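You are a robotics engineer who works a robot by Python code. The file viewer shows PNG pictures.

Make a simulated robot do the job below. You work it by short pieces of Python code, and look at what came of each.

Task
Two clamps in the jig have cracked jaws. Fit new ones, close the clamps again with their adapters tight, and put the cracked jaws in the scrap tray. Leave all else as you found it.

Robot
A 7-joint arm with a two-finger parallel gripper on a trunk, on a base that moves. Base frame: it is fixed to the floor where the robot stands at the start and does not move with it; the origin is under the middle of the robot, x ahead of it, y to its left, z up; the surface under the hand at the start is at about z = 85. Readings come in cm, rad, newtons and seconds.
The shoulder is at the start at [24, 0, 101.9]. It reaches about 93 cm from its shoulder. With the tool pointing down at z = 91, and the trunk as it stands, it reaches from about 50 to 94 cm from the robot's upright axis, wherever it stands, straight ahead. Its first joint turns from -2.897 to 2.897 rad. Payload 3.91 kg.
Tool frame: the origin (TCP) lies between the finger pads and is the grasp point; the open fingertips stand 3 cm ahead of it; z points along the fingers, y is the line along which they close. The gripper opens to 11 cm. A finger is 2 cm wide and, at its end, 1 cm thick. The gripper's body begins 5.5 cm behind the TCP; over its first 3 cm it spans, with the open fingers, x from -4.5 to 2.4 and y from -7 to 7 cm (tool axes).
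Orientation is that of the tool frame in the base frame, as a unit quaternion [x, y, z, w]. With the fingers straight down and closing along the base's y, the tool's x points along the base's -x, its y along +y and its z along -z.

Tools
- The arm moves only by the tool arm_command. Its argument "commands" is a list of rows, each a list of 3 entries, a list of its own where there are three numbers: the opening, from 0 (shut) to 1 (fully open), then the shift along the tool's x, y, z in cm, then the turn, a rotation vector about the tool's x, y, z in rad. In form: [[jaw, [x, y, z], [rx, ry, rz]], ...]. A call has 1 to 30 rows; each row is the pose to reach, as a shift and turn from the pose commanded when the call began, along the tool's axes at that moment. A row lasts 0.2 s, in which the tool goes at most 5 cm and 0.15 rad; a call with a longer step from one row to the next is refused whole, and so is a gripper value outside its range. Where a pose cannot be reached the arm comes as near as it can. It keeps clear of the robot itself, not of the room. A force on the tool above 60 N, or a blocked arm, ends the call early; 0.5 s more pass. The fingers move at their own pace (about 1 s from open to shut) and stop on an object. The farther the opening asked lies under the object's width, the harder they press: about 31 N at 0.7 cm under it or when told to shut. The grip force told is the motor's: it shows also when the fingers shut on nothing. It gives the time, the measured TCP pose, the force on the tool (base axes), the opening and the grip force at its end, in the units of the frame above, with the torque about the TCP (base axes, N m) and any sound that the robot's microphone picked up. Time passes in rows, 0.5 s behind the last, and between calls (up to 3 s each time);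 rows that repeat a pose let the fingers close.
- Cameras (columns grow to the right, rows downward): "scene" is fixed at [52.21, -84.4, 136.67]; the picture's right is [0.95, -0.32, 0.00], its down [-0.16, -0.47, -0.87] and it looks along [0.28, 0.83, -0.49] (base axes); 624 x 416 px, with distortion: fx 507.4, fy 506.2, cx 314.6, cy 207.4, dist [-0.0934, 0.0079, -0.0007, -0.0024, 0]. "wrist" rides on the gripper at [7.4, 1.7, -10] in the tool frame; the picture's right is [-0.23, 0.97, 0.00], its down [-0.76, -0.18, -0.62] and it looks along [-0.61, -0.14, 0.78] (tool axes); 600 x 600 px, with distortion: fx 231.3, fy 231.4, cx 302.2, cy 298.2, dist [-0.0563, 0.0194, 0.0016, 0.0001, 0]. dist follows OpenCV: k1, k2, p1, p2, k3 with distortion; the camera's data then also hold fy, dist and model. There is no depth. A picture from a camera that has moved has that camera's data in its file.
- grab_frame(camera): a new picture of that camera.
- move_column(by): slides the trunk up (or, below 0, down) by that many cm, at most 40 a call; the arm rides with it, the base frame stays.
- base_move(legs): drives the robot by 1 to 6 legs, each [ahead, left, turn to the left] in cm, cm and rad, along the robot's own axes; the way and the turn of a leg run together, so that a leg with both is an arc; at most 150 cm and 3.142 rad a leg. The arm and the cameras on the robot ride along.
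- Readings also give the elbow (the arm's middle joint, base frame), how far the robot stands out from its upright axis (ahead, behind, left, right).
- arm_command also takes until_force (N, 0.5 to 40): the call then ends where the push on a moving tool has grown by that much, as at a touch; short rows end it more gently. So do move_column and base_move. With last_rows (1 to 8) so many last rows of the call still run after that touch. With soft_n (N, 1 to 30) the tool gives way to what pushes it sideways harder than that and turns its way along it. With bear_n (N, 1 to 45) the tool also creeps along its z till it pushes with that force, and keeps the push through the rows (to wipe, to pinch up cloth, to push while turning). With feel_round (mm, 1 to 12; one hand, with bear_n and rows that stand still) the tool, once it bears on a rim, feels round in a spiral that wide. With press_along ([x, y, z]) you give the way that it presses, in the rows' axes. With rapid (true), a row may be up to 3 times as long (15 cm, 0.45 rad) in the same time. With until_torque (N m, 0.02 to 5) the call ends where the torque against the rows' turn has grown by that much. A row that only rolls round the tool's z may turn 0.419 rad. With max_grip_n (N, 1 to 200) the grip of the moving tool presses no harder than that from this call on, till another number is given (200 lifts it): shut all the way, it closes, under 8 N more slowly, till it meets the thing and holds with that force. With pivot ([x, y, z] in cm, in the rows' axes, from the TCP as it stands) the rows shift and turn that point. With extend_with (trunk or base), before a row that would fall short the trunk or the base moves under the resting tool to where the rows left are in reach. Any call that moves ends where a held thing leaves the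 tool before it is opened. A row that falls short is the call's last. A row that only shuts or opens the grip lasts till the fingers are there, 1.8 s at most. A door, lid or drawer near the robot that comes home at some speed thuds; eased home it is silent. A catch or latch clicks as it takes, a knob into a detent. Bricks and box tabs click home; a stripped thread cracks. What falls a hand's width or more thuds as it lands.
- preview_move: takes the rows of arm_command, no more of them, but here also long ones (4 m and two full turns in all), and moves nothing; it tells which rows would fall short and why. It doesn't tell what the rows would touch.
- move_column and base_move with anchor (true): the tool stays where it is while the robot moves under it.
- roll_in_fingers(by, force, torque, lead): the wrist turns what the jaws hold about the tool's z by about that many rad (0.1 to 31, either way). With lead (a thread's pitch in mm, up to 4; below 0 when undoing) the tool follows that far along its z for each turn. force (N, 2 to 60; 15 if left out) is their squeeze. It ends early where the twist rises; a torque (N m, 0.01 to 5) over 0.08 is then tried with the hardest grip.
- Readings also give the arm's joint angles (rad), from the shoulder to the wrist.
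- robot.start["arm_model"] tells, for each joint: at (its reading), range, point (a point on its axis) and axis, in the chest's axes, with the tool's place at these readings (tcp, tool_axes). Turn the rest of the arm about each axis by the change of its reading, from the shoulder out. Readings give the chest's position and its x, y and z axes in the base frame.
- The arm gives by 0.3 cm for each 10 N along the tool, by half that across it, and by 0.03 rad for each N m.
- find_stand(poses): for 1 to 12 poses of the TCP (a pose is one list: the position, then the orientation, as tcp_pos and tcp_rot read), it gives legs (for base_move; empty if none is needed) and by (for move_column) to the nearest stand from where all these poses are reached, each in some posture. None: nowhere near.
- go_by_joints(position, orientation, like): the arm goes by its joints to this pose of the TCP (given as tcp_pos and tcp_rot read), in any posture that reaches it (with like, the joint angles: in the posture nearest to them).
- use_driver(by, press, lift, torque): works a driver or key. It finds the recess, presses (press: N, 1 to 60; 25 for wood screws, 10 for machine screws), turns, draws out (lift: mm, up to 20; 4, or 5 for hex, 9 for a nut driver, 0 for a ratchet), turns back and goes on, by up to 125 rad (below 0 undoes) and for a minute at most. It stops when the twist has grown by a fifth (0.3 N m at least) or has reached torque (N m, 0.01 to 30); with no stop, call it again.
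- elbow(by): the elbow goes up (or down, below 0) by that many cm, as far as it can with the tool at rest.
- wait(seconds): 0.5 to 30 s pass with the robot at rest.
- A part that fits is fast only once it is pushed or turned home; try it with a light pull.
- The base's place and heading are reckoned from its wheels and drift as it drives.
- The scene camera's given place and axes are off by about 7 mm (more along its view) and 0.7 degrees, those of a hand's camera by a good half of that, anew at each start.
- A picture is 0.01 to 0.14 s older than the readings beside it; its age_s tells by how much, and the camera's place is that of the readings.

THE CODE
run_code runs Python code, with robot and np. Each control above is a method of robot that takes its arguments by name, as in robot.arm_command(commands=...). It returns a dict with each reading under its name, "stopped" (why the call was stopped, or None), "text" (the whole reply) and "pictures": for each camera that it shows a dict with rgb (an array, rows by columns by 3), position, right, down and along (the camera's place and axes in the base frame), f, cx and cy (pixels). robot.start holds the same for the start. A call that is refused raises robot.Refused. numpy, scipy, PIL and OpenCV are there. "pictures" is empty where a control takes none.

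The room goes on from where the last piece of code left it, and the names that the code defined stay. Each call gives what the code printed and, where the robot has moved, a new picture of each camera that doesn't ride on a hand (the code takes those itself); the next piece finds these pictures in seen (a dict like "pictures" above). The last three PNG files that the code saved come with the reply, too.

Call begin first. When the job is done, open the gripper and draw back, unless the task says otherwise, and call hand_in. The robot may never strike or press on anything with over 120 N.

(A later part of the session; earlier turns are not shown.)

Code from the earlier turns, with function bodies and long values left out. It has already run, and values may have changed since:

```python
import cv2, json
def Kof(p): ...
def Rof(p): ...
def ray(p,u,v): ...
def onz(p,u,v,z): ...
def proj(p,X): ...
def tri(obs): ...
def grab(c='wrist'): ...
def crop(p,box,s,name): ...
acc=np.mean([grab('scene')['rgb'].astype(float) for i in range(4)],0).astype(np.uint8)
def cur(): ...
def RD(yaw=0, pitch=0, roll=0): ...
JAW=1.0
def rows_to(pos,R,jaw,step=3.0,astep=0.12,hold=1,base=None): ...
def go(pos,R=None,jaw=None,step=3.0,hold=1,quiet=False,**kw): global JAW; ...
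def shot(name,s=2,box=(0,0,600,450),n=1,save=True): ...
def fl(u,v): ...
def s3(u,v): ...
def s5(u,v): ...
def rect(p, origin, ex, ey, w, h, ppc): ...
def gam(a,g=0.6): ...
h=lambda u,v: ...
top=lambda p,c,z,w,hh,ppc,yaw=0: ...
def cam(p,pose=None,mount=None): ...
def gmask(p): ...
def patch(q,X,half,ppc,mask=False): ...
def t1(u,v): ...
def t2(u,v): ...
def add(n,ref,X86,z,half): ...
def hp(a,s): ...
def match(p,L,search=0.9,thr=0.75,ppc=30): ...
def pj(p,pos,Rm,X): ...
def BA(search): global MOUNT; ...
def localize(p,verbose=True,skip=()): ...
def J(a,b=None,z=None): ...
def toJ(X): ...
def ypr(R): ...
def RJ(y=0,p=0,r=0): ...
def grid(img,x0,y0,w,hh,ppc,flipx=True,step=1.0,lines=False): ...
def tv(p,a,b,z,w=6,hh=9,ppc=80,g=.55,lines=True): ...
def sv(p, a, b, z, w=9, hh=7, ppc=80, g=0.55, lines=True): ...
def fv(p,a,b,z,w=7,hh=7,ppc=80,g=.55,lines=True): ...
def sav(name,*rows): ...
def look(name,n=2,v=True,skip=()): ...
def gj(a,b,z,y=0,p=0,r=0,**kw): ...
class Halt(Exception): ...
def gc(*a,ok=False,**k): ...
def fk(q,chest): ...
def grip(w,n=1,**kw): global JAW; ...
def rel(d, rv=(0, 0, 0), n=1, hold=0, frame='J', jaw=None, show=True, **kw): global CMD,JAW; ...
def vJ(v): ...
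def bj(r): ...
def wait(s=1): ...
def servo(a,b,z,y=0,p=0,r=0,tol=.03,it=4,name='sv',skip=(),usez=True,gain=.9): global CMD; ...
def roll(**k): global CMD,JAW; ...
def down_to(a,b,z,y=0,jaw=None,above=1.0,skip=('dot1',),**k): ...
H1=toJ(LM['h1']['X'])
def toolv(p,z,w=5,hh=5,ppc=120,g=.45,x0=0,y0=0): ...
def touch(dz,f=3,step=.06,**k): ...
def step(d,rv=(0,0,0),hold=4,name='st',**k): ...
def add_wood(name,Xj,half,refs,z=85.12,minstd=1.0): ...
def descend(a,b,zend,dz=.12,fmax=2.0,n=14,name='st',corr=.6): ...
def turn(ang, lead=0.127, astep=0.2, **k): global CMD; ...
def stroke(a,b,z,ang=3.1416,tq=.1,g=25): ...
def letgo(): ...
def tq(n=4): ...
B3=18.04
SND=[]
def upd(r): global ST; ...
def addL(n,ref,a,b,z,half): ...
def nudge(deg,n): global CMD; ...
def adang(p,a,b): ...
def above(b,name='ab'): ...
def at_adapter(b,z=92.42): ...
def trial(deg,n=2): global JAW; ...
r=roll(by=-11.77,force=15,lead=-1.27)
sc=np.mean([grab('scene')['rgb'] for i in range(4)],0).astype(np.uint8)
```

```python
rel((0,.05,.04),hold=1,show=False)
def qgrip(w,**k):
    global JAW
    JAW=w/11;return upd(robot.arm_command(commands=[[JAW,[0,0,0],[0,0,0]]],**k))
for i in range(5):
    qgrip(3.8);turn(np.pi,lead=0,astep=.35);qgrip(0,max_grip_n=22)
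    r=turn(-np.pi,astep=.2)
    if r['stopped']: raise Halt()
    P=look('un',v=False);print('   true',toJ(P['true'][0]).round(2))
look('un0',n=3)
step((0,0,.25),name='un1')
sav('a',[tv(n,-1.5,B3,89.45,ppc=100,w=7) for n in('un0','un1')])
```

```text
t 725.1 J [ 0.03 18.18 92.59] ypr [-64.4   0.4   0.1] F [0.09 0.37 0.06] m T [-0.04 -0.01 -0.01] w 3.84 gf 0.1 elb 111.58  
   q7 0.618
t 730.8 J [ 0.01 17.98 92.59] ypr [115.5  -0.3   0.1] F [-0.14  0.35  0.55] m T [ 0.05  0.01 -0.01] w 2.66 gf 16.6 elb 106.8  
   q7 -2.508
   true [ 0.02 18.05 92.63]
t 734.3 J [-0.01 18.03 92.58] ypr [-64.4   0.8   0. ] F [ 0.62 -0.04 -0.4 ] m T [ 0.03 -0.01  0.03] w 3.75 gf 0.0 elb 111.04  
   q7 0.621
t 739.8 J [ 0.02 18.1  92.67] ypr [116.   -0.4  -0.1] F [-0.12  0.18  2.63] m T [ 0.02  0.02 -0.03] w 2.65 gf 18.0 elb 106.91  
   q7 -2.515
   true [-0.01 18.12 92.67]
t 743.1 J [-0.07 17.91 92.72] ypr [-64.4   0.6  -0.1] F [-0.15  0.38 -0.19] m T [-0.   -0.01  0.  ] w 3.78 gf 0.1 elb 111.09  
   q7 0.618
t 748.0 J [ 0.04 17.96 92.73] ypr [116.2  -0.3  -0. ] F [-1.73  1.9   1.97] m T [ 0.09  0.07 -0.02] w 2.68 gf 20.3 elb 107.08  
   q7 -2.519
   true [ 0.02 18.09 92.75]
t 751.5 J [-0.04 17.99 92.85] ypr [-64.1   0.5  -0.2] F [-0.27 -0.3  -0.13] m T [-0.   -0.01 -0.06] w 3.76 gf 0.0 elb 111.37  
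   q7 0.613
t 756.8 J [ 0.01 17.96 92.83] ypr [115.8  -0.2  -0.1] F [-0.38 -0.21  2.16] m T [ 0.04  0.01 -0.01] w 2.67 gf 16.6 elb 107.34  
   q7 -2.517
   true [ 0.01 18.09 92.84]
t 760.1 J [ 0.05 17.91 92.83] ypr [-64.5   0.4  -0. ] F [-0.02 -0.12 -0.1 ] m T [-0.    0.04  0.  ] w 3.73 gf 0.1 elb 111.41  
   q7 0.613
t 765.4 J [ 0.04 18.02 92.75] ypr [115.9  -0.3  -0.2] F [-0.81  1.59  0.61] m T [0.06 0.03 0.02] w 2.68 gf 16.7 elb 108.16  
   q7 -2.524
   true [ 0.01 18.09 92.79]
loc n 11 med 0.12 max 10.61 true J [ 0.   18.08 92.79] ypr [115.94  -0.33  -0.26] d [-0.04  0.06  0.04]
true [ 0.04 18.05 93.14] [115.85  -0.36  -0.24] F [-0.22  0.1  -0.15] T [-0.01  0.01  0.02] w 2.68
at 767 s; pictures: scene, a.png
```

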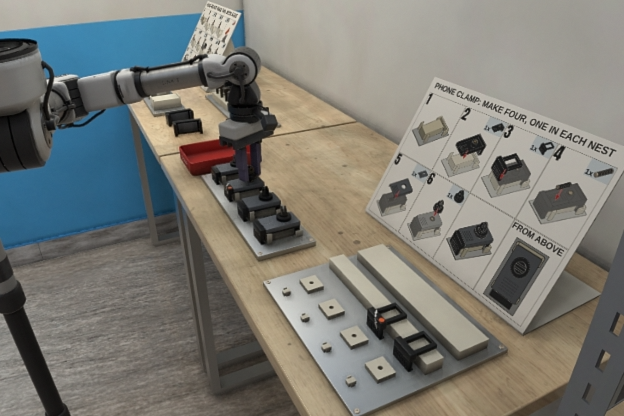

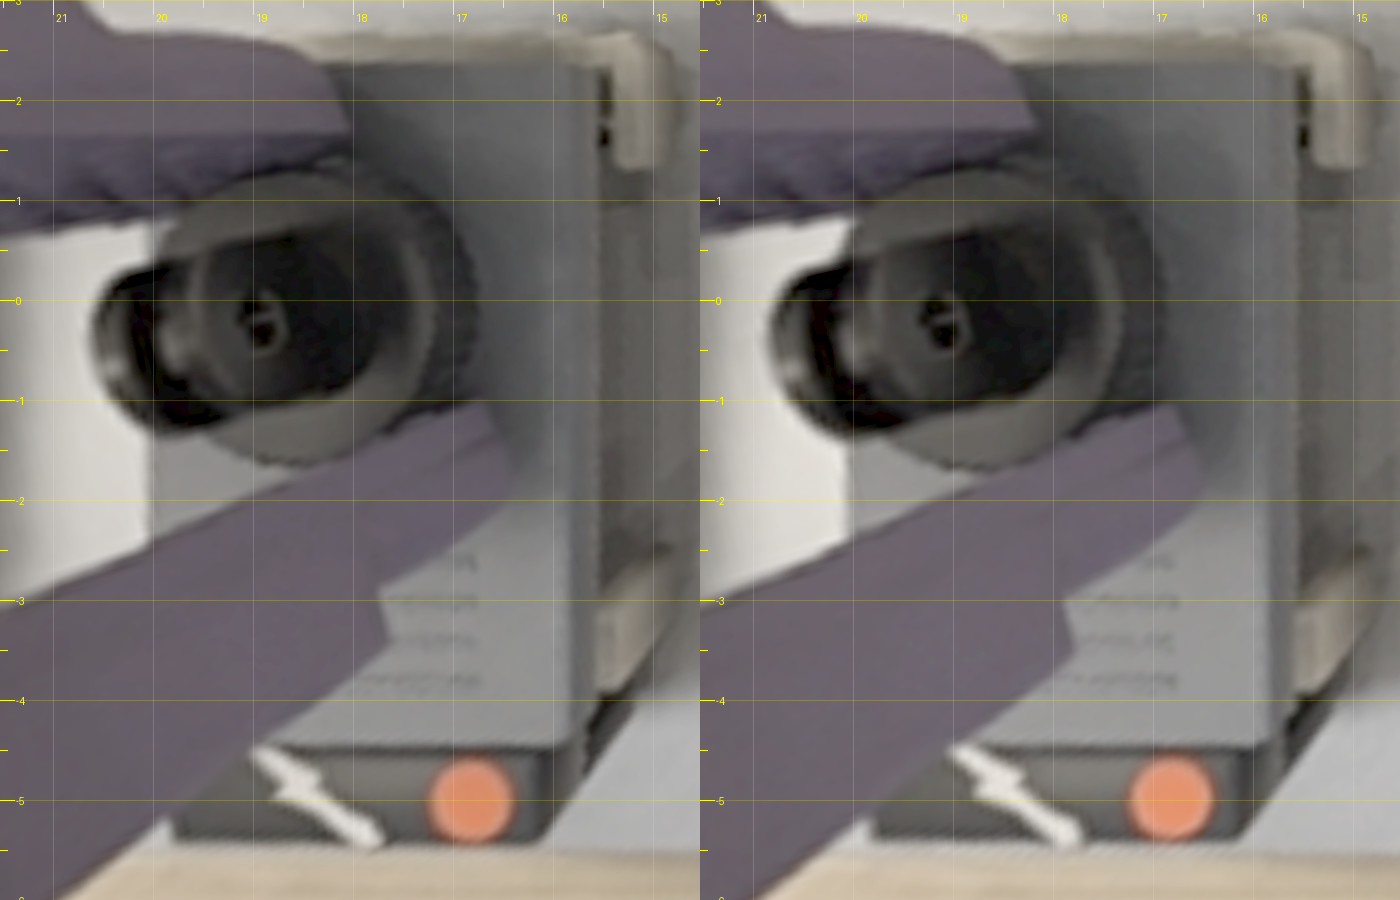

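```python
rel((0,0,.8),n=3);rel((0,0,3.8),n=3)
gj(0,5,98,60,quiet=True)
gj(H1[0],H1[1],96,10,quiet=True)
down_to(H1[0],H1[1]-.05,90.4,10,skip=(),it=4)
P=look('ad4',n=3)
descend(H1[0],H1[1]-.05,89.4,dz=.13,fmax=2.5)
sav('a',[toolv(n,2.9,ppc=110) for n in ('ad2','ad4','st')])
```

```text
t 767.4 J [-0.14 17.87 93.94] ypr [115.8  -0.3  -0.2] F [-0.75  0.41 -0.5 ]  T [-0.   -0.02  0.03] w 2.68 gf 17.3 elb 108.79  
t 768.4 J [ 0.11 17.79 97.8 ] ypr [115.8  -0.3  -0.2] F [0.04 0.3  0.  ]  T [0.   0.01 0.  ] w 2.68 gf 17.3 elb 112.39  
loc n 8 med 0.18 max 0.4 true J [ -2.29 -16.47  91.49] ypr [10.06  0.03  0.01] d [ 0.15 -0.03  0.04]
loc n 6 med 0.17 max 0.43 true J [ -2.29 -16.39  90.76] ypr [10.1   0.11  0.08] d [-0.02 -0.08  0.  ]
loc n 6 med 0.15 max 0.25 true J [ -2.28 -16.38  90.43] ypr [10.07  0.06  0.  ] d [ 0.13 -0.05 -0.03]
loc n 6 med 0.14 max 0.47 true J [ -2.38 -16.34  90.41] ypr [10.08  0.08  0.03] d [ 0.03 -0.07  0.06]
loc n 6 med 0.17 max 0.43 true J [ -2.38 -16.34  90.42] ypr [10.1   0.1   0.01] d [ 0.02 -0.07  0.07]
  tip err [ 0.04 -0.05 -0.02]
loc n 6 med 0.15 max 0.46 true J [ -2.38 -16.34  90.42] ypr [10.09  0.1   0.01] d [ 0.02 -0.07  0.07]
true [ -2.31 -16.47  90.21] [10.04  0.03 -0.01] F [ 0.15 -0.09 -0.17] T [-0.02  0.    0.01] w 2.68  
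true [ -2.33 -16.48  90.12] [10.07  0.08  0.02] F [ 0.23 -0.01 -0.28] T [ 0.02 -0.   -0.01] w 2.68  
true [ -2.25 -16.31  89.9 ] [10.1   0.11 -0.02] F [-0.03 -0.7  -0.75] T [-0.04  0.01  0.01] w 2.68  
true [ -2.26 -16.35  89.83] [10.08  0.33 -0.02] F [ 2.85 -0.32  0.98] T [ 0.02 -0.11 -0.02] w 2.68
at 780 s; pictures: scene, a.png
```

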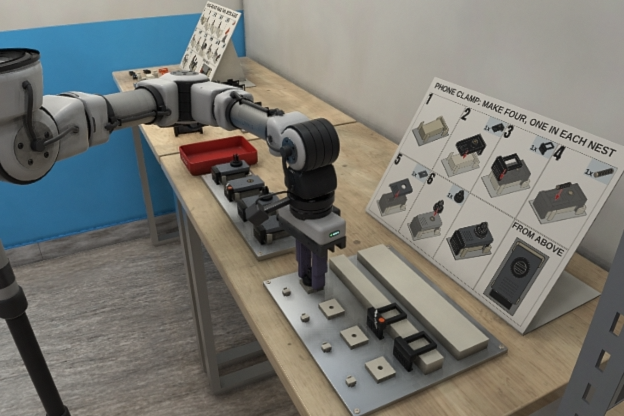

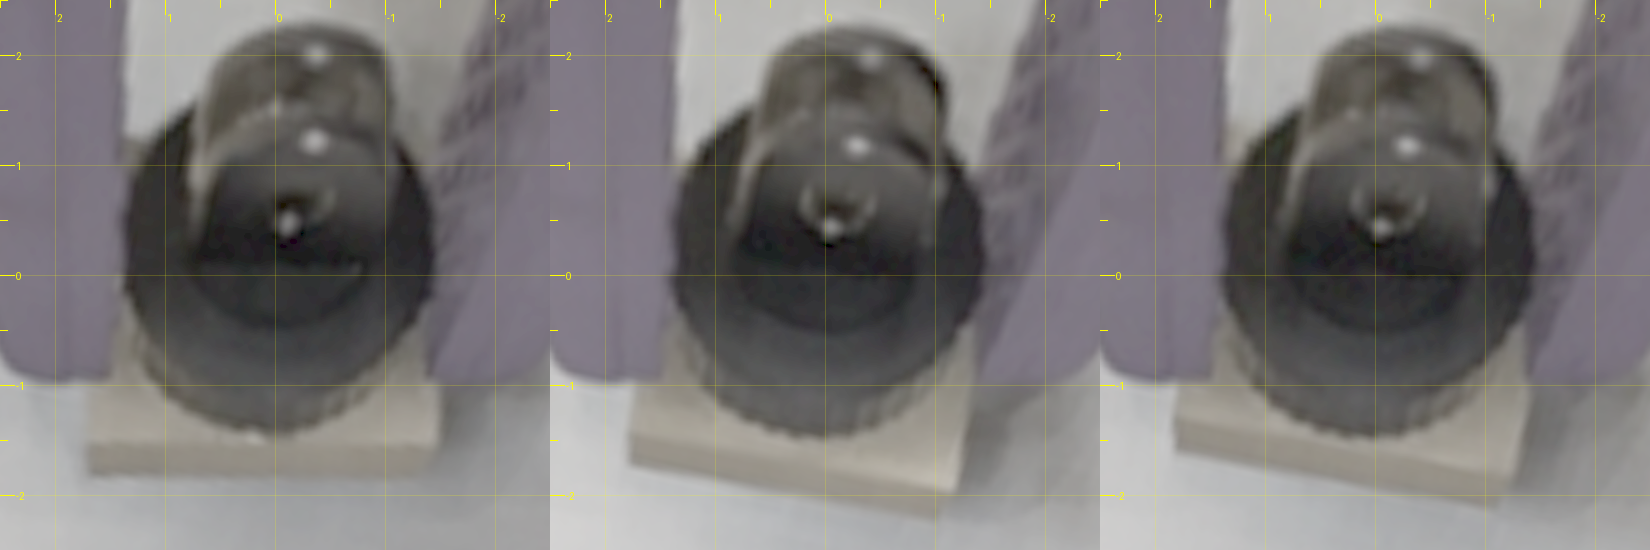

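```python
step((.08,0,-.08))
for i in range(4):
    r=step((0,0,-.08))
    if r['F'][2]>1.8: break
rel((0,0,.06),show=False);grip(4.2,1)
rel((0,0,6.5),n=4)
gj(H1[0]+7.2,H1[1]-1.6,96.3,hold=2,quiet=True);P=look('ad5',n=3);print(adang(P,H1[0],H1[1]))
gj(5,B3-1.5,96.3,hold=2,jaw=5.6/11,quiet=True);look('k3c',n=3)
gj(-1,B3,96,quiet=True)
down_to(-1,B3-.08,91.65,skip=(),above=2)
P=look('cx0',n=3)
sav('a',[tv('ad5',H1[0],H1[1],86.7,w=5,hh=9,ppc=100),tv('k3c',-1.5,B3,89.45,ppc=100),tv('cx0',-1.5,B3,89.45,ppc=100)])
```

```text
true [ -2.26 -16.38  89.74] [10.11  0.33  0.02] F [3.14 0.27 0.94] T [ 0.   -0.11 -0.02] w 2.68  
true [ -2.28 -16.44  89.7 ] [10.15  0.39  0.13] F [4.02 0.65 0.24] T [ 0.04 -0.12 -0.01] w 2.68  
true [ -2.27 -16.46  89.69] [10.14  0.34  0.1 ] F [ 3.43  0.18 -0.14] T [ 0.02 -0.15 -0.01] w 2.68  
true [ -2.25 -16.46  89.64] [10.12  0.21  0.2 ] F [1.71 2.24 1.79] T [ 0.06 -0.03  0.03] w 2.68  
true [ -2.26 -16.45  89.64] [10.13  0.31  0.07] F [3.61 1.31 4.92] T [ 0.06 -0.06  0.  ] w 2.68  
t 787.4 J [ -2.35 -16.42  89.68] ypr [10.2  0.1  0.1] F [-0.07 -0.06 -0.08] m T [-0.02  0.   -0.04] w 4.19 gf 0.1 elb 108.85  
t 788.7 J [ -2.51 -16.39  96.05] ypr [10.2  0.1  0.1] F [ 0.37  0.45 -0.2 ]  T [ 0.01 -0.    0.02] w 4.19 gf 0.0 elb 112.37  
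loc n 11 med 0.12 max 0.33 true J [  4.85 -18.15  96.51] ypr [-0.06  0.02 -0.16] d [ 0.04 -0.03 -0.02]
-5.5
loc n 10 med 0.12 max 1.21 true J [ 4.75 16.4  96.29] ypr [ 0.01  0.02 -0.17] d [ 0.02 -0.09  0.  ]
loc n 13 med 0.12 max 0.92 true J [-1.43 17.69 93.93] ypr [ 0.01  0.07 -0.07] d [ 0.02  0.02 -0.01]
loc n 10 med 0.11 max 0.75 true J [-0.82 18.06 91.87] ypr [ 0.02  0.07 -0.04] d [-0.08  0.01 -0.02]
loc n 9 med 0.17 max 0.4 true J [-0.96 18.06 91.68] ypr [ 0.03  0.11 -0.2 ] d [-0.08  0.   -0.06]
loc n 9 med 0.12 max 0.44 true J [-0.96 18.06 91.69] ypr [ 0.03  0.09 -0.21] d [-0.09 -0.   -0.05]
loc n 8 med 0.1 max 0.48 true J [-0.89 17.95 91.53] ypr [ 0.01  0.11 -0.14] d [-0.04  0.03  0.06]
  tip err [-0.11  0.02  0.12]
loc n 8 med 0.13 max 0.45 true J [-0.89 17.95 91.53] ypr [ 0.01  0.11 -0.14] d [-0.04  0.03  0.06]
at 798 s; pictures: scene, a.png
```

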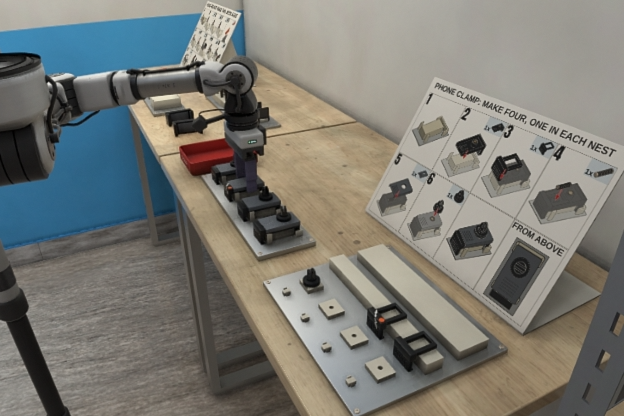

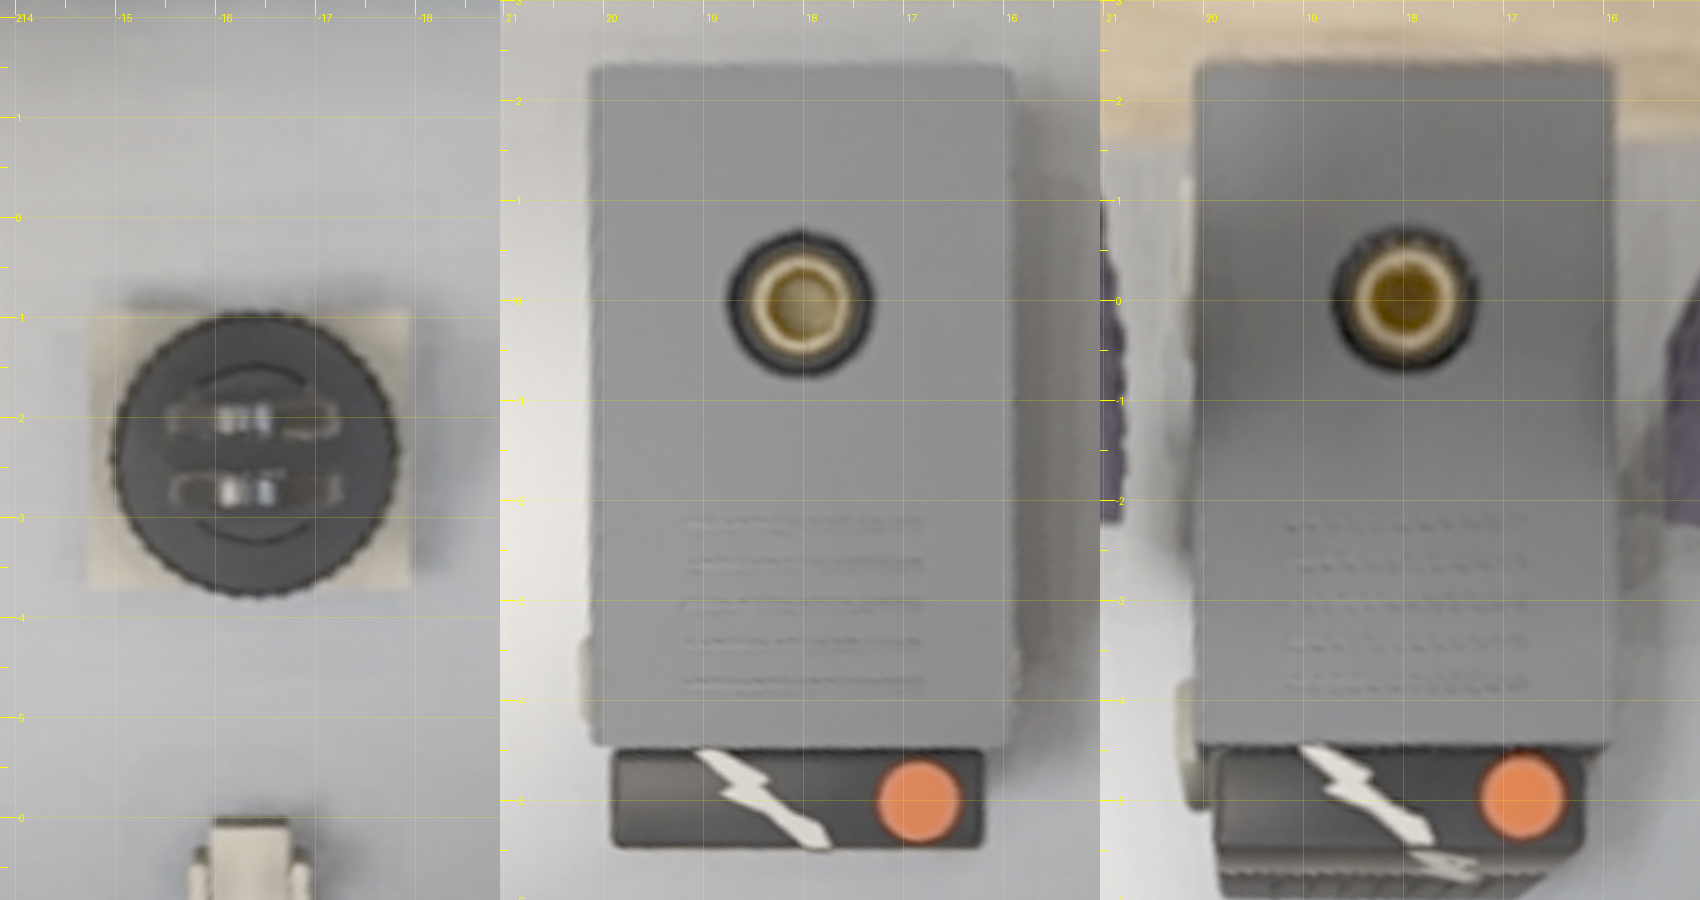

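```python
step((-.08,0,.11))
grip(0,2,max_grip_n=200)
P=look('cx1',n=3)
step((0,0,-.05))
k=len(SND);moved=0
for i in range(10):
    r=step((0,-.08,0));moved+=.08
    if len(SND)>k or r['F'][1]>12: break
print(moved,SND[k:])
sav('a',[toolv(n,2.2,w=6,hh=9,ppc=90,x0=-.5) for n in ('cx1','st')])
```

```text
true [-0.98 18.   91.64] [ 0.02  0.06 -0.18] F [-0.28 -0.08  0.5 ] T [0.01 0.01 0.04] w 5.55  
t 800.1 J [-0.97 17.88 91.63] ypr [ 0. -0.  0.] F [-0.18  0.09  0.08] m T [ 0.    0.03 -0.01] w 4.14 gf 31.3 elb 108.43  
loc n 10 med 0.12 max 0.47 true J [-0.98 18.   91.63] ypr [ 0.02  0.03 -0.19] d [-0.02  0.11  0.  ]
true [-0.98 18.   91.62] [ 0.02  0.06 -0.17] F [ 0.12 -0.09  2.4 ] T [-0.01  0.    0.01] w 4.14  
true [-0.98 17.99 91.63] [ 0.02  0.05 -0.17] F [-0.03  0.14  2.59] T [-0.05  0.03  0.01] w 4.14  
true [-1.04 17.92 91.63] [ 0.01  0.14 -0.09] F [1.7  1.88 2.75] T [ 0.07  0.   -0.01] w 4.14  
true [-1.03 17.91 91.63] [-0.03  0.05 -0.03] F [-1.13  3.03  2.81] T [ 0.09 -0.02 -0.07] w 4.14  
true [-1.03 17.91 91.64] [-0.01  0.1   0.05] F [-0.14  5.07  2.74] T [ 0.13 -0.01 -0.02] w 4.14  
true [-1.02 17.9  91.64] [-0.06  0.05  0.17] F [-1.97  6.15  2.48] T [ 0.18  0.01 -0.11] w 4.14  
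   *** HEARD pop at 807.8
true [-1.   17.83 91.64] [0.05 0.06 0.28] F [-0.02  6.99  2.18] T [ 0.24  0.03 -0.03] w 4.14  {'heard': 'pop'}
0.48000000000000004 [(807.8, 'pop')]
at 808 s; pictures: scene, a.png
```

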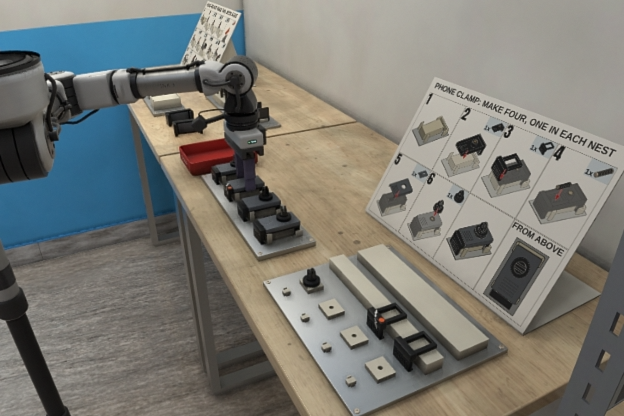

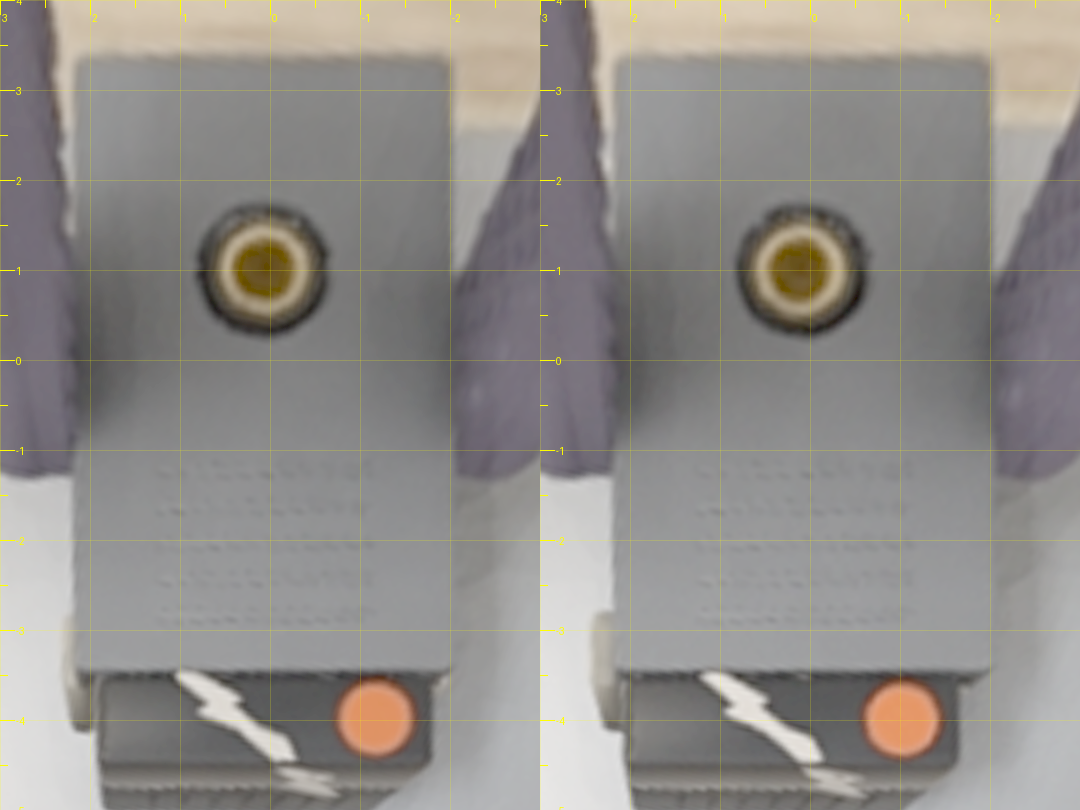

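```python
for i in range(6):
    r=step((0,0,.08))
    if r['J'][2]>91.85: break
step((0,.18,0));step((0,.17,0),name='st1')
step((0,0,.12));step((0,0,.25),name='st2')
sav('a',[toolv(n,2.2,w=6,hh=9,ppc=90,x0=-.5) for n in ('st1','st2')])
```

```text
true [-1.03 17.82 91.7 ] [-0.03  0.17  0.27] F [1.15 6.99 1.24] T [ 0.21  0.   -0.12] w 4.14  
true [-1.01 17.83 91.74] [-0.09 -0.04  0.11] F [0.56 5.07 0.6 ] T [ 0.19 -0.05 -0.11] w 4.14  
true [-1.03 17.79 91.86] [-0.12  0.02  0.17] F [0.16 4.69 0.62] T [ 0.13 -0.02 -0.14] w 4.14  
true [-1.08 17.82 91.88] [-0.08  0.22 -0.01] F [0.86 2.87 0.3 ] T [ 0.08 -0.06 -0.06] w 4.14  
true [-1.03 17.9  91.77] [ 0.01  0.16 -0.18] F [0.17 0.28 0.01] T [-0.01 -0.02 -0.01] w 4.14  
true [-1.02 17.92 91.87] [-0.02  0.13 -0.21] F [-0.1   0.05 -0.15] T [-0.02  0.    0.  ] w 4.14  
true [-1.05 17.86 92.11] [-0.01  0.12 -0.19] F [-0.17  0.47 -0.13] T [ 0.02 -0.   -0.02] w 4.14
at 818 s; pictures: scene, a.png
```

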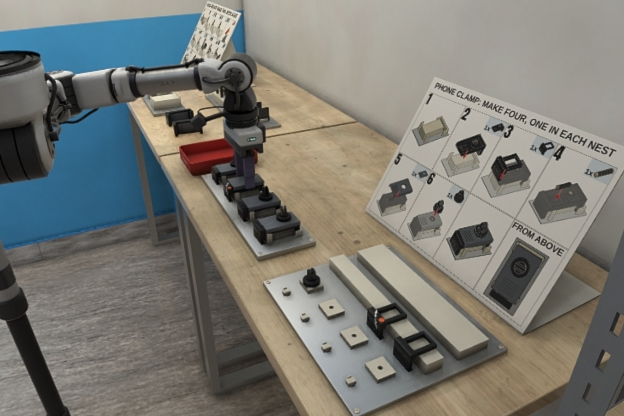

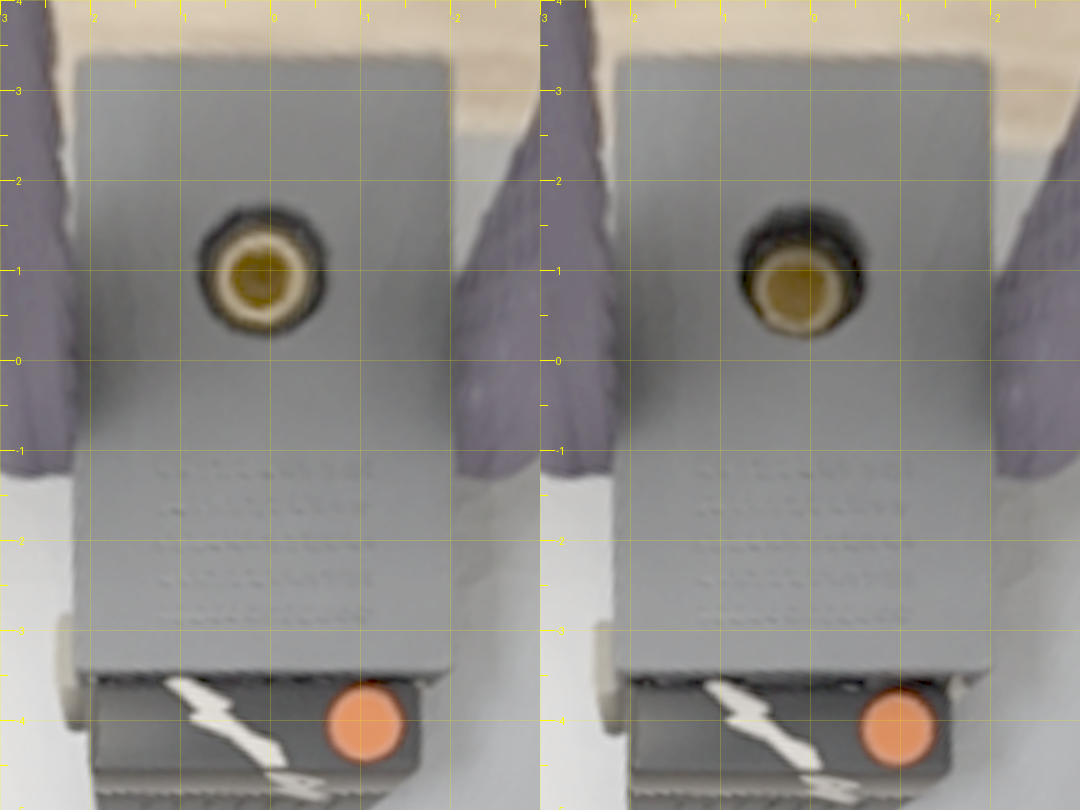

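```python
rel((0,.05,.6),n=3);rel((0,0,4),n=3)
gj(10.5,6,96.5,quiet=True)
gj(10.5,6,88.9,hold=2);look('sv')
touch(-1.2,2.5)
P=look('cvpark');CVP=toJ(P['true'][0])
grip(5.6,2)
rel((0,0,7.8),n=4)
gj(4.5,B3-1.6,96.2,jaw=1,hold=2,quiet=True)
gj(4.5,B3-1.6,93.5,hold=2);look('in7',n=4)
gj(4.5,B3-1.6,96.2,quiet=True)
sav('a',[tv('in7',-1.5,B3,89.1,ppc=130,g=.4,lines=True)])
```

```text
t 821.6 J [-1.01 17.83 92.71] ypr [ 0.  -0.  -0.1] F [ 0.61  0.02 -1.  ]  T [-0.01  0.01 -0.02] w 4.14 gf 31.1 elb 108.97  
t 822.6 J [-0.87 17.8  96.7 ] ypr [-0.2 -0.  -0.1] F [-0.14 -0.28 -0.5 ]  T [ 0.   -0.04 -0.02] w 4.14 gf 31.0 elb 111.44  
t 825.4 J [10.47  6.37 89.06] ypr [-0.1  0.1 -0.1] F [-0.03 -0.05  0.28] m T [-0.01  0.01 -0.03] w 4.14 gf 31.1 elb 108.63  
loc n 8 med 0.17 max 0.47 true J [10.55  6.26 89.12] ypr [-0.04  0.11 -0.08] d [ 0.09 -0.1   0.06]
touch t 830.2 J [10.45  6.12 88.14] ypr [ 0.  -0.  -0.1] F [-0.12  0.03 -0.31] m T [ 0.01 -0.   -0.02] w 4.14 gf 30.8 elb 107.89  
loc n 7 med 0.07 max 0.28 true J [10.46  6.   88.11] ypr [-0.08 -0.07 -0.21] d [ 0.03 -0.12 -0.03]
t 831.2 J [10.46  6.11 88.13] ypr [ 0.  -0.  -0.1] F [-0.27  0.03 -0.01] m T [-0.01  0.01  0.  ] w 5.66 gf 0.0 elb 107.89  
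t 832.4 J [10.61  6.14 96.05] ypr [ 0.  -0.  -0.1] F [-0.17  0.23  0.1 ]  T [-0.01  0.01  0.02] w 5.66 gf 0.1 elb 111.51  
t 834.6 J [ 4.52 16.43 93.65] ypr [ 0.1  0.1 -0.1] F [ 0.37  0.04 -0.06] m T [ 0.03 -0.   -0.04] w 11.0 gf 0.1 elb 109.57  
loc n 7 med 0.14 max 2.01 true J [ 4.54 16.38 93.6 ] ypr [ 0.14  0.23 -0.11] d [ 0.03 -0.05 -0.05]
at 835 s; pictures: scene, a.png
```

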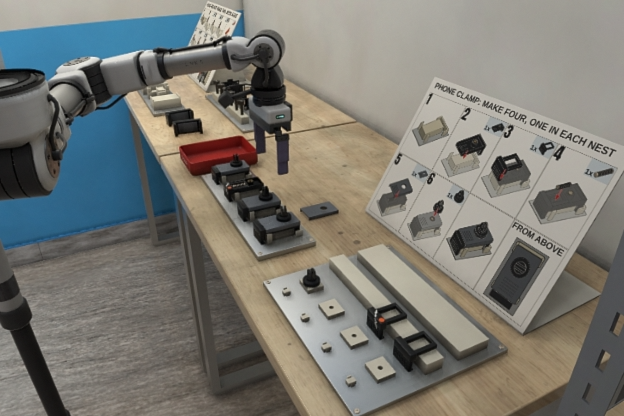

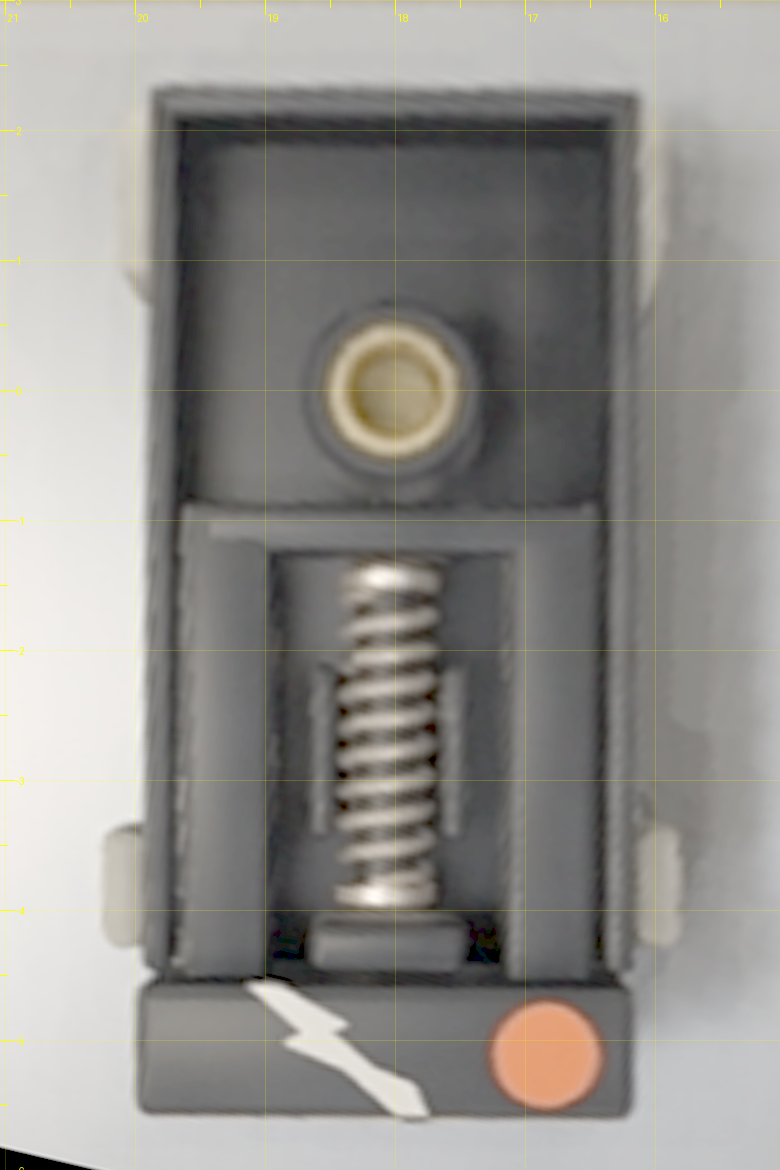

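```python
gj(-5.6,B3,96,-.2,jaw=5.2/11,hold=1,quiet=True)
down_to(-5.62,18.04,91.26,-.2,skip=(),above=2,it=5)
P=look('jx0',n=3)
grip(0,2,max_grip_n=20);wait(.6)
P=look('jx1',n=3)
step((0.03,0,.15),name='jx2');step((0,0,.25),name='jx3');step((0,0,.3),name='jx4');step((0,0,.4),name='jx5')
sav('a',[tv(n,-3,B3,89.1,w=5.5,hh=7,ppc=100,g=.45,lines=False) for n in ('jx1','jx3','jx5')])
```

```text
loc n 13 med 0.14 max 1.15 true J [-5.63 17.68 93.04] ypr [ 0.26  0.34 -0.06] d [ 0.02  0.   -0.13]
loc n 10 med 0.18 max 1.16 true J [-5.73 18.13 91.67] ypr [ 0.25  0.36 -0.05] d [ 0.08  0.04 -0.04]
loc n 8 med 0.15 max 1.25 true J [-5.51 18.13 91.26] ypr [-0.25  0.38 -0.03] d [-0.05  0.08 -0.06]
loc n 8 med 0.14 max 1.22 true J [-5.61 18.08 91.36] ypr [-0.25 -0.07  0.18] d [ 0.04 -0.01 -0.04]
loc n 10 med 0.26 max 1.14 true J [-5.66 17.99 91.28] ypr [-0.26 -0.09  0.08] d [0.03 0.   0.04]
loc n 8 med 0.13 max 1.55 true J [-5.61 18.06 91.27] ypr [-0.23 -0.09  0.23] d [-0.11  0.07 -0.03]
  tip err [-0.01 -0.04 -0.01]
loc n 8 med 0.15 max 1.59 true J [-5.61 18.08 91.27] ypr [-0.24 -0.08  0.19] d [-0.11  0.09 -0.03]
t 842.5 J [-5.51 17.97 91.29] ypr [-0.2 -0.1  0.2] F [-0.14 -0.27 -0.15] m T [-0.01 -0.02  0.02] w 3.7 gf 17.7 elb 109.34  
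t 843.1 J [-5.51 17.97 91.29] ypr [-0.2 -0.1  0.2] F [0.12 0.03 0.36] m T [ 0.02 -0.   -0.03] w 3.7 gf 18.0 elb 109.34  
loc n 8 med 0.13 max 1.16 true J [-5.61 18.06 91.26] ypr [-0.26 -0.09  0.19] d [-0.11  0.08 -0.03]
true [-5.61 18.06 91.36] [-0.25 -0.08  0.19] F [ 0.14  0.17 -0.09] T [0.01 0.02 0.  ] w 3.7  
true [-5.61 18.07 91.66] [-0.27 -0.04  0.15] F [-0.17 -0.05 -0.21] T [ 0.02 -0.03 -0.01] w 3.7  
true [-5.6  18.05 91.96] [-0.24 -0.2   0.25] F [-0.18 -0.46  0.  ] T [0.   0.01 0.01] w 3.7  
true [-5.56 17.94 92.36] [-0.27 -0.08  0.15] F [0.06 0.35 0.17] T [-0.   -0.01 -0.02] w 3.7
at 848 s; pictures: scene, a.png
```

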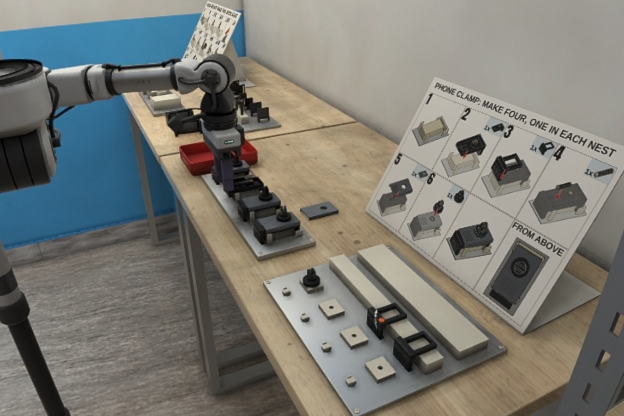

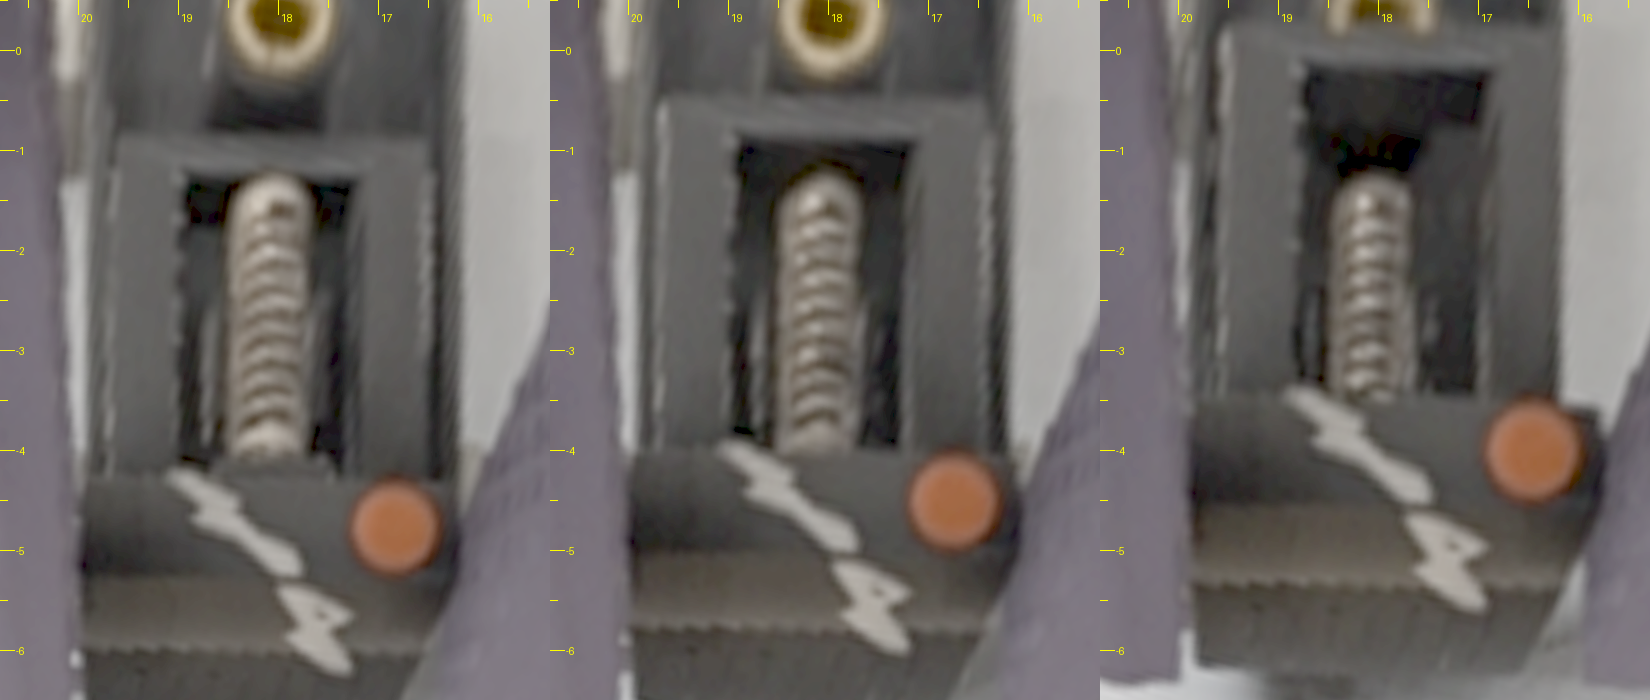

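```python
rel((-.5,0,.3),n=2);rel((0,0,4.2),n=3,hold=1)
look('jx6',n=3)
gj(-6.1,B3,98.5,quiet=True);gj(-4,-10,98.5,quiet=True)
gj(0.81,-23.2,96,quiet=True)
down_to(0.81,-23.2,91.4,skip=(),it=2)
touch(-1.0,2.5)
P=look('park2',n=3);PK2=toJ(P['true'][0])
grip(5.2,2)
rel((0,0,4.5),n=3)
gj(7,-35,95,jaw=1,hold=2);look('rail2',n=3)
sav('a',[tv('rail2',3,-33.4,88.7,w=12,hh=7,ppc=120,g=.5)],[toolv(n,2.15,w=5.5,hh=7,ppc=100,x0=2) for n in ('jw6','jx6')])
```

```text
t 848.2 J [-6.13 17.85 92.76] ypr [-0.2 -0.1  0.2] F [-0.28  0.14 -0.5 ]  T [-0.02  0.03  0.02] w 3.7 gf 17.8 elb 110.32  
t 849.4 J [-6.1  18.02 96.87] ypr [-0.2 -0.2  0.2] F [ 0.65 -0.39  0.9 ]  T [-0.01  0.03  0.  ] w 3.7 gf 18.2 elb 112.37  
loc n 16 med 0.14 max 0.92 true J [-6.13 17.99 96.85] ypr [-0.25 -0.17  0.18] d [-0.03 -0.03 -0.02]
loc n 9 med 0.08 max 0.41 true J [  0.74 -23.33  92.3 ] ypr [0.17 0.26 0.  ] d [-0.02 -0.12  0.07]
loc n 9 med 0.1 max 0.87 true J [  0.87 -23.28  91.66] ypr [ 0.16  0.26 -0.06] d [ 0.03 -0.09 -0.11]
loc n 9 med 0.16 max 0.86 true J [  0.84 -23.29  91.47] ypr [ 0.12  0.22 -0.1 ] d [ 0.1  -0.06 -0.1 ]
  tip err [-0.04  0.09 -0.07]
touch t 860.8 J [  0.87 -23.12  90.97] ypr [ 0.1  0.3 -0. ] F [-0.18 -0.29 -0.02] m T [ 0.02 -0.03  0.01] w 3.7 gf 18.0 elb 113.09  
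loc n 8 med 0.14 max 0.44 true J [  0.92 -23.16  90.84] ypr [ 0.16  0.28 -0.07] d [ 0.06 -0.03 -0.13]
t 861.5 J [  0.87 -23.12  90.97] ypr [ 0.1  0.3 -0. ] F [-0.    0.06  0.35] m T [ 0.    0.01 -0.01] w 5.21 gf 0.1 elb 113.09  
t 862.6 J [  0.93 -23.13  95.25] ypr [ 0.2  0.4 -0.1] F [ 0.29 -0.85 -0.1 ]  T [0.   0.   0.01] w 5.21 gf 0.1 elb 114.92  
t 864.2 J [  7.11 -34.83  94.69] ypr [ 0.2 -0.1  0.2] F [ 0.33 -0.43 -0.11] m T [-0.02 -0.01  0.05] w 10.99 gf 0.1 elb 114.67  
loc n 2 med 0.01 max 0.02 true J [  7.11 -34.93  94.72] ypr [ 0.26 -0.11  0.22] d [ 0.01 -0.1   0.03]
at 864 s; pictures: scene, a.png
```

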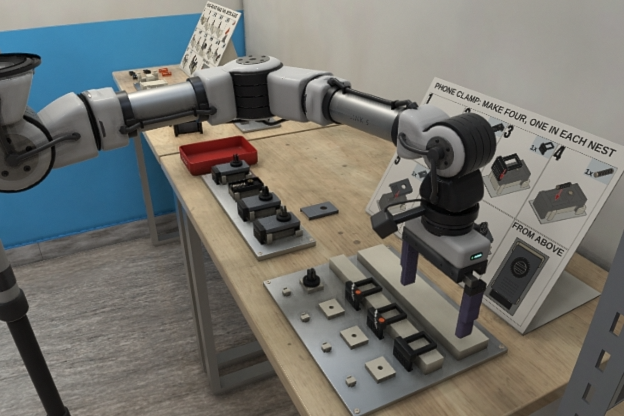

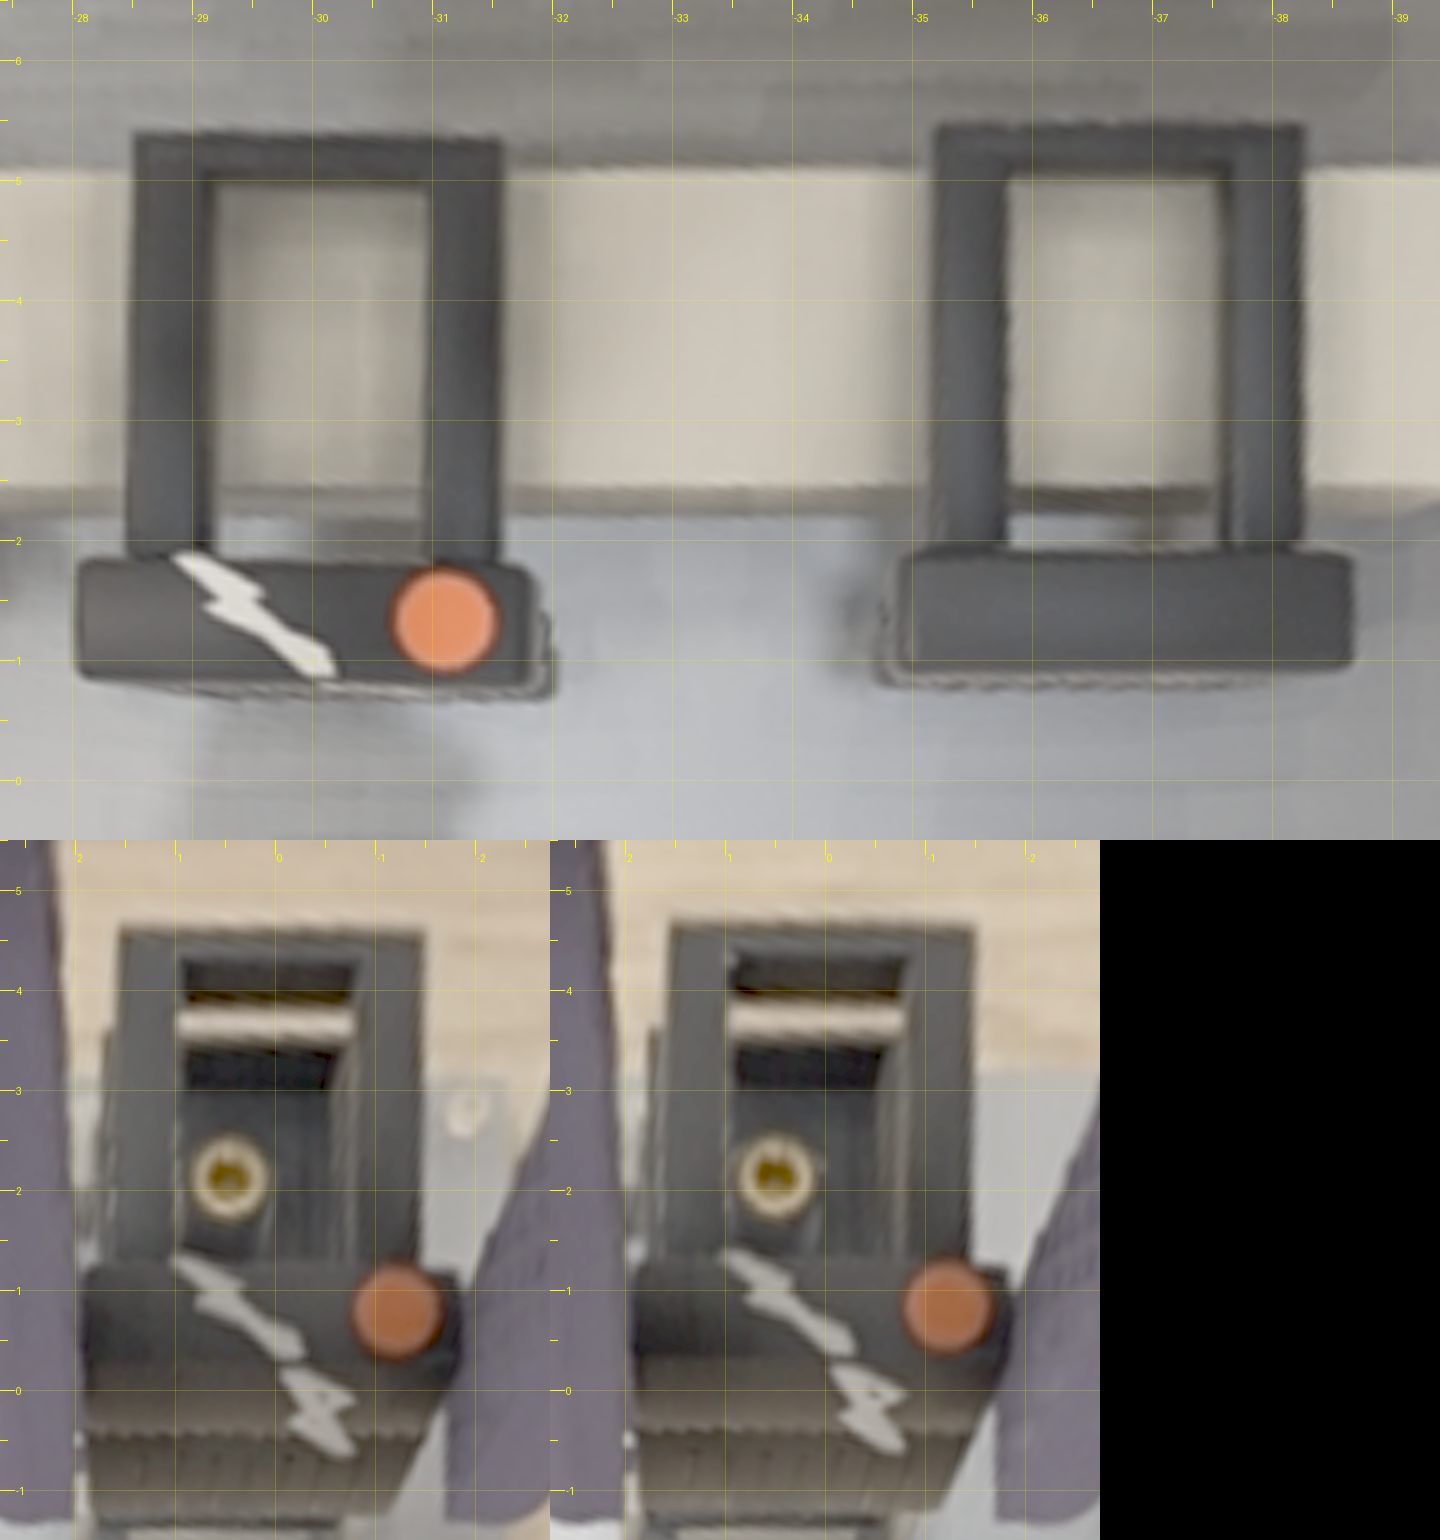

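```python
gj(0.84,-36.74,95.5,jaw=5.2/11,quiet=True)
down_to(0.84,-36.74,90.84,skip=(),above=2.5)
P=look('nk0',n=3)
grip(0,2,max_grip_n=25);wait(.6)
rel((0,0,.6),n=3);rel((0,0,6),n=3)
gj(-4,-10,98.5,quiet=True);gj(-6.1,B3,98.5,-.3,quiet=True)
gj(-6.1,B3,96.85,-.3,hold=2)
P=look('nk2',n=3)
sav('a',[toolv(n,2.15,w=5.5,hh=7,ppc=130,x0=2) for n in ('jx6','nk2')])
```

```text
loc n 3 med 0.08 max 0.22 true J [  0.71 -36.92  93.1 ] ypr [-0.2  -0.1   0.01] d [ 0.1  -0.08 -0.07]
loc n 4 med 0.2 max 0.34 true J [  0.82 -36.54  91.3 ] ypr [-0.23 -0.11 -0.03] d [ 0.04 -0.07 -0.07]
loc n 4 med 0.19 max 0.46 true J [  0.9  -36.82  90.79] ypr [-0.26 -0.1   0.01] d [ 0.03 -0.01 -0.09]
loc n 4 med 0.17 max 0.4 true J [  0.95 -36.73  90.79] ypr [-0.25 -0.1   0.02] d [ 0.06 -0.   -0.08]
loc n 4 med 0.17 max 0.39 true J [  0.85 -36.68  90.94] ypr [-0.25 -0.09 -0.02] d [ 0.11 -0.08 -0.1 ]
  tip err [-0.01 -0.06 -0.1 ]
loc n 4 med 0.16 max 0.38 true J [  0.85 -36.68  90.94] ypr [-0.25 -0.09 -0.02] d [ 0.12 -0.08 -0.1 ]
t 871.3 J [  0.79 -36.61  91.04] ypr [-0.2 -0.1  0. ] F [-0.08 -0.1  -0.06] m T [0.06 0.01 0.01] w 3.7 gf 23.4 elb 112.65  
t 871.9 J [  0.79 -36.61  91.04] ypr [-0.2 -0.1  0. ] F [ 0.12  0.04 -0.3 ] m T [ 0.   -0.04  0.02] w 3.7 gf 22.9 elb 112.65  
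t 872.8 J [  0.95 -36.63  91.49] ypr [-0.2 -0.1  0. ] F [ 0.67 -0.29 -0.7 ]  T [0.02 0.03 0.01] w 3.7 gf 23.0 elb 112.99  
t 873.8 J [  1.05 -36.45  97.4 ] ypr [-0.2 -0.   0. ] F [ 0.37 -0.25  0.7 ]  T [ 0.02 -0.04 -0.04] w 3.7 gf 22.8 elb 115.99  
t 879.5 J [-5.78 18.16 97.  ] ypr [-0.2 -0.2  0. ] F [-0.14  0.28 -0.47] m T [-0.04  0.04 -0.03] w 3.7 gf 22.6 elb 113.08  
loc n 17 med 0.16 max 0.93 true J [-5.81 18.13 97.  ] ypr [-0.17 -0.18 -0.02] d [-0.02 -0.04 -0.  ]
at 880 s; pictures: scene, a.png
```

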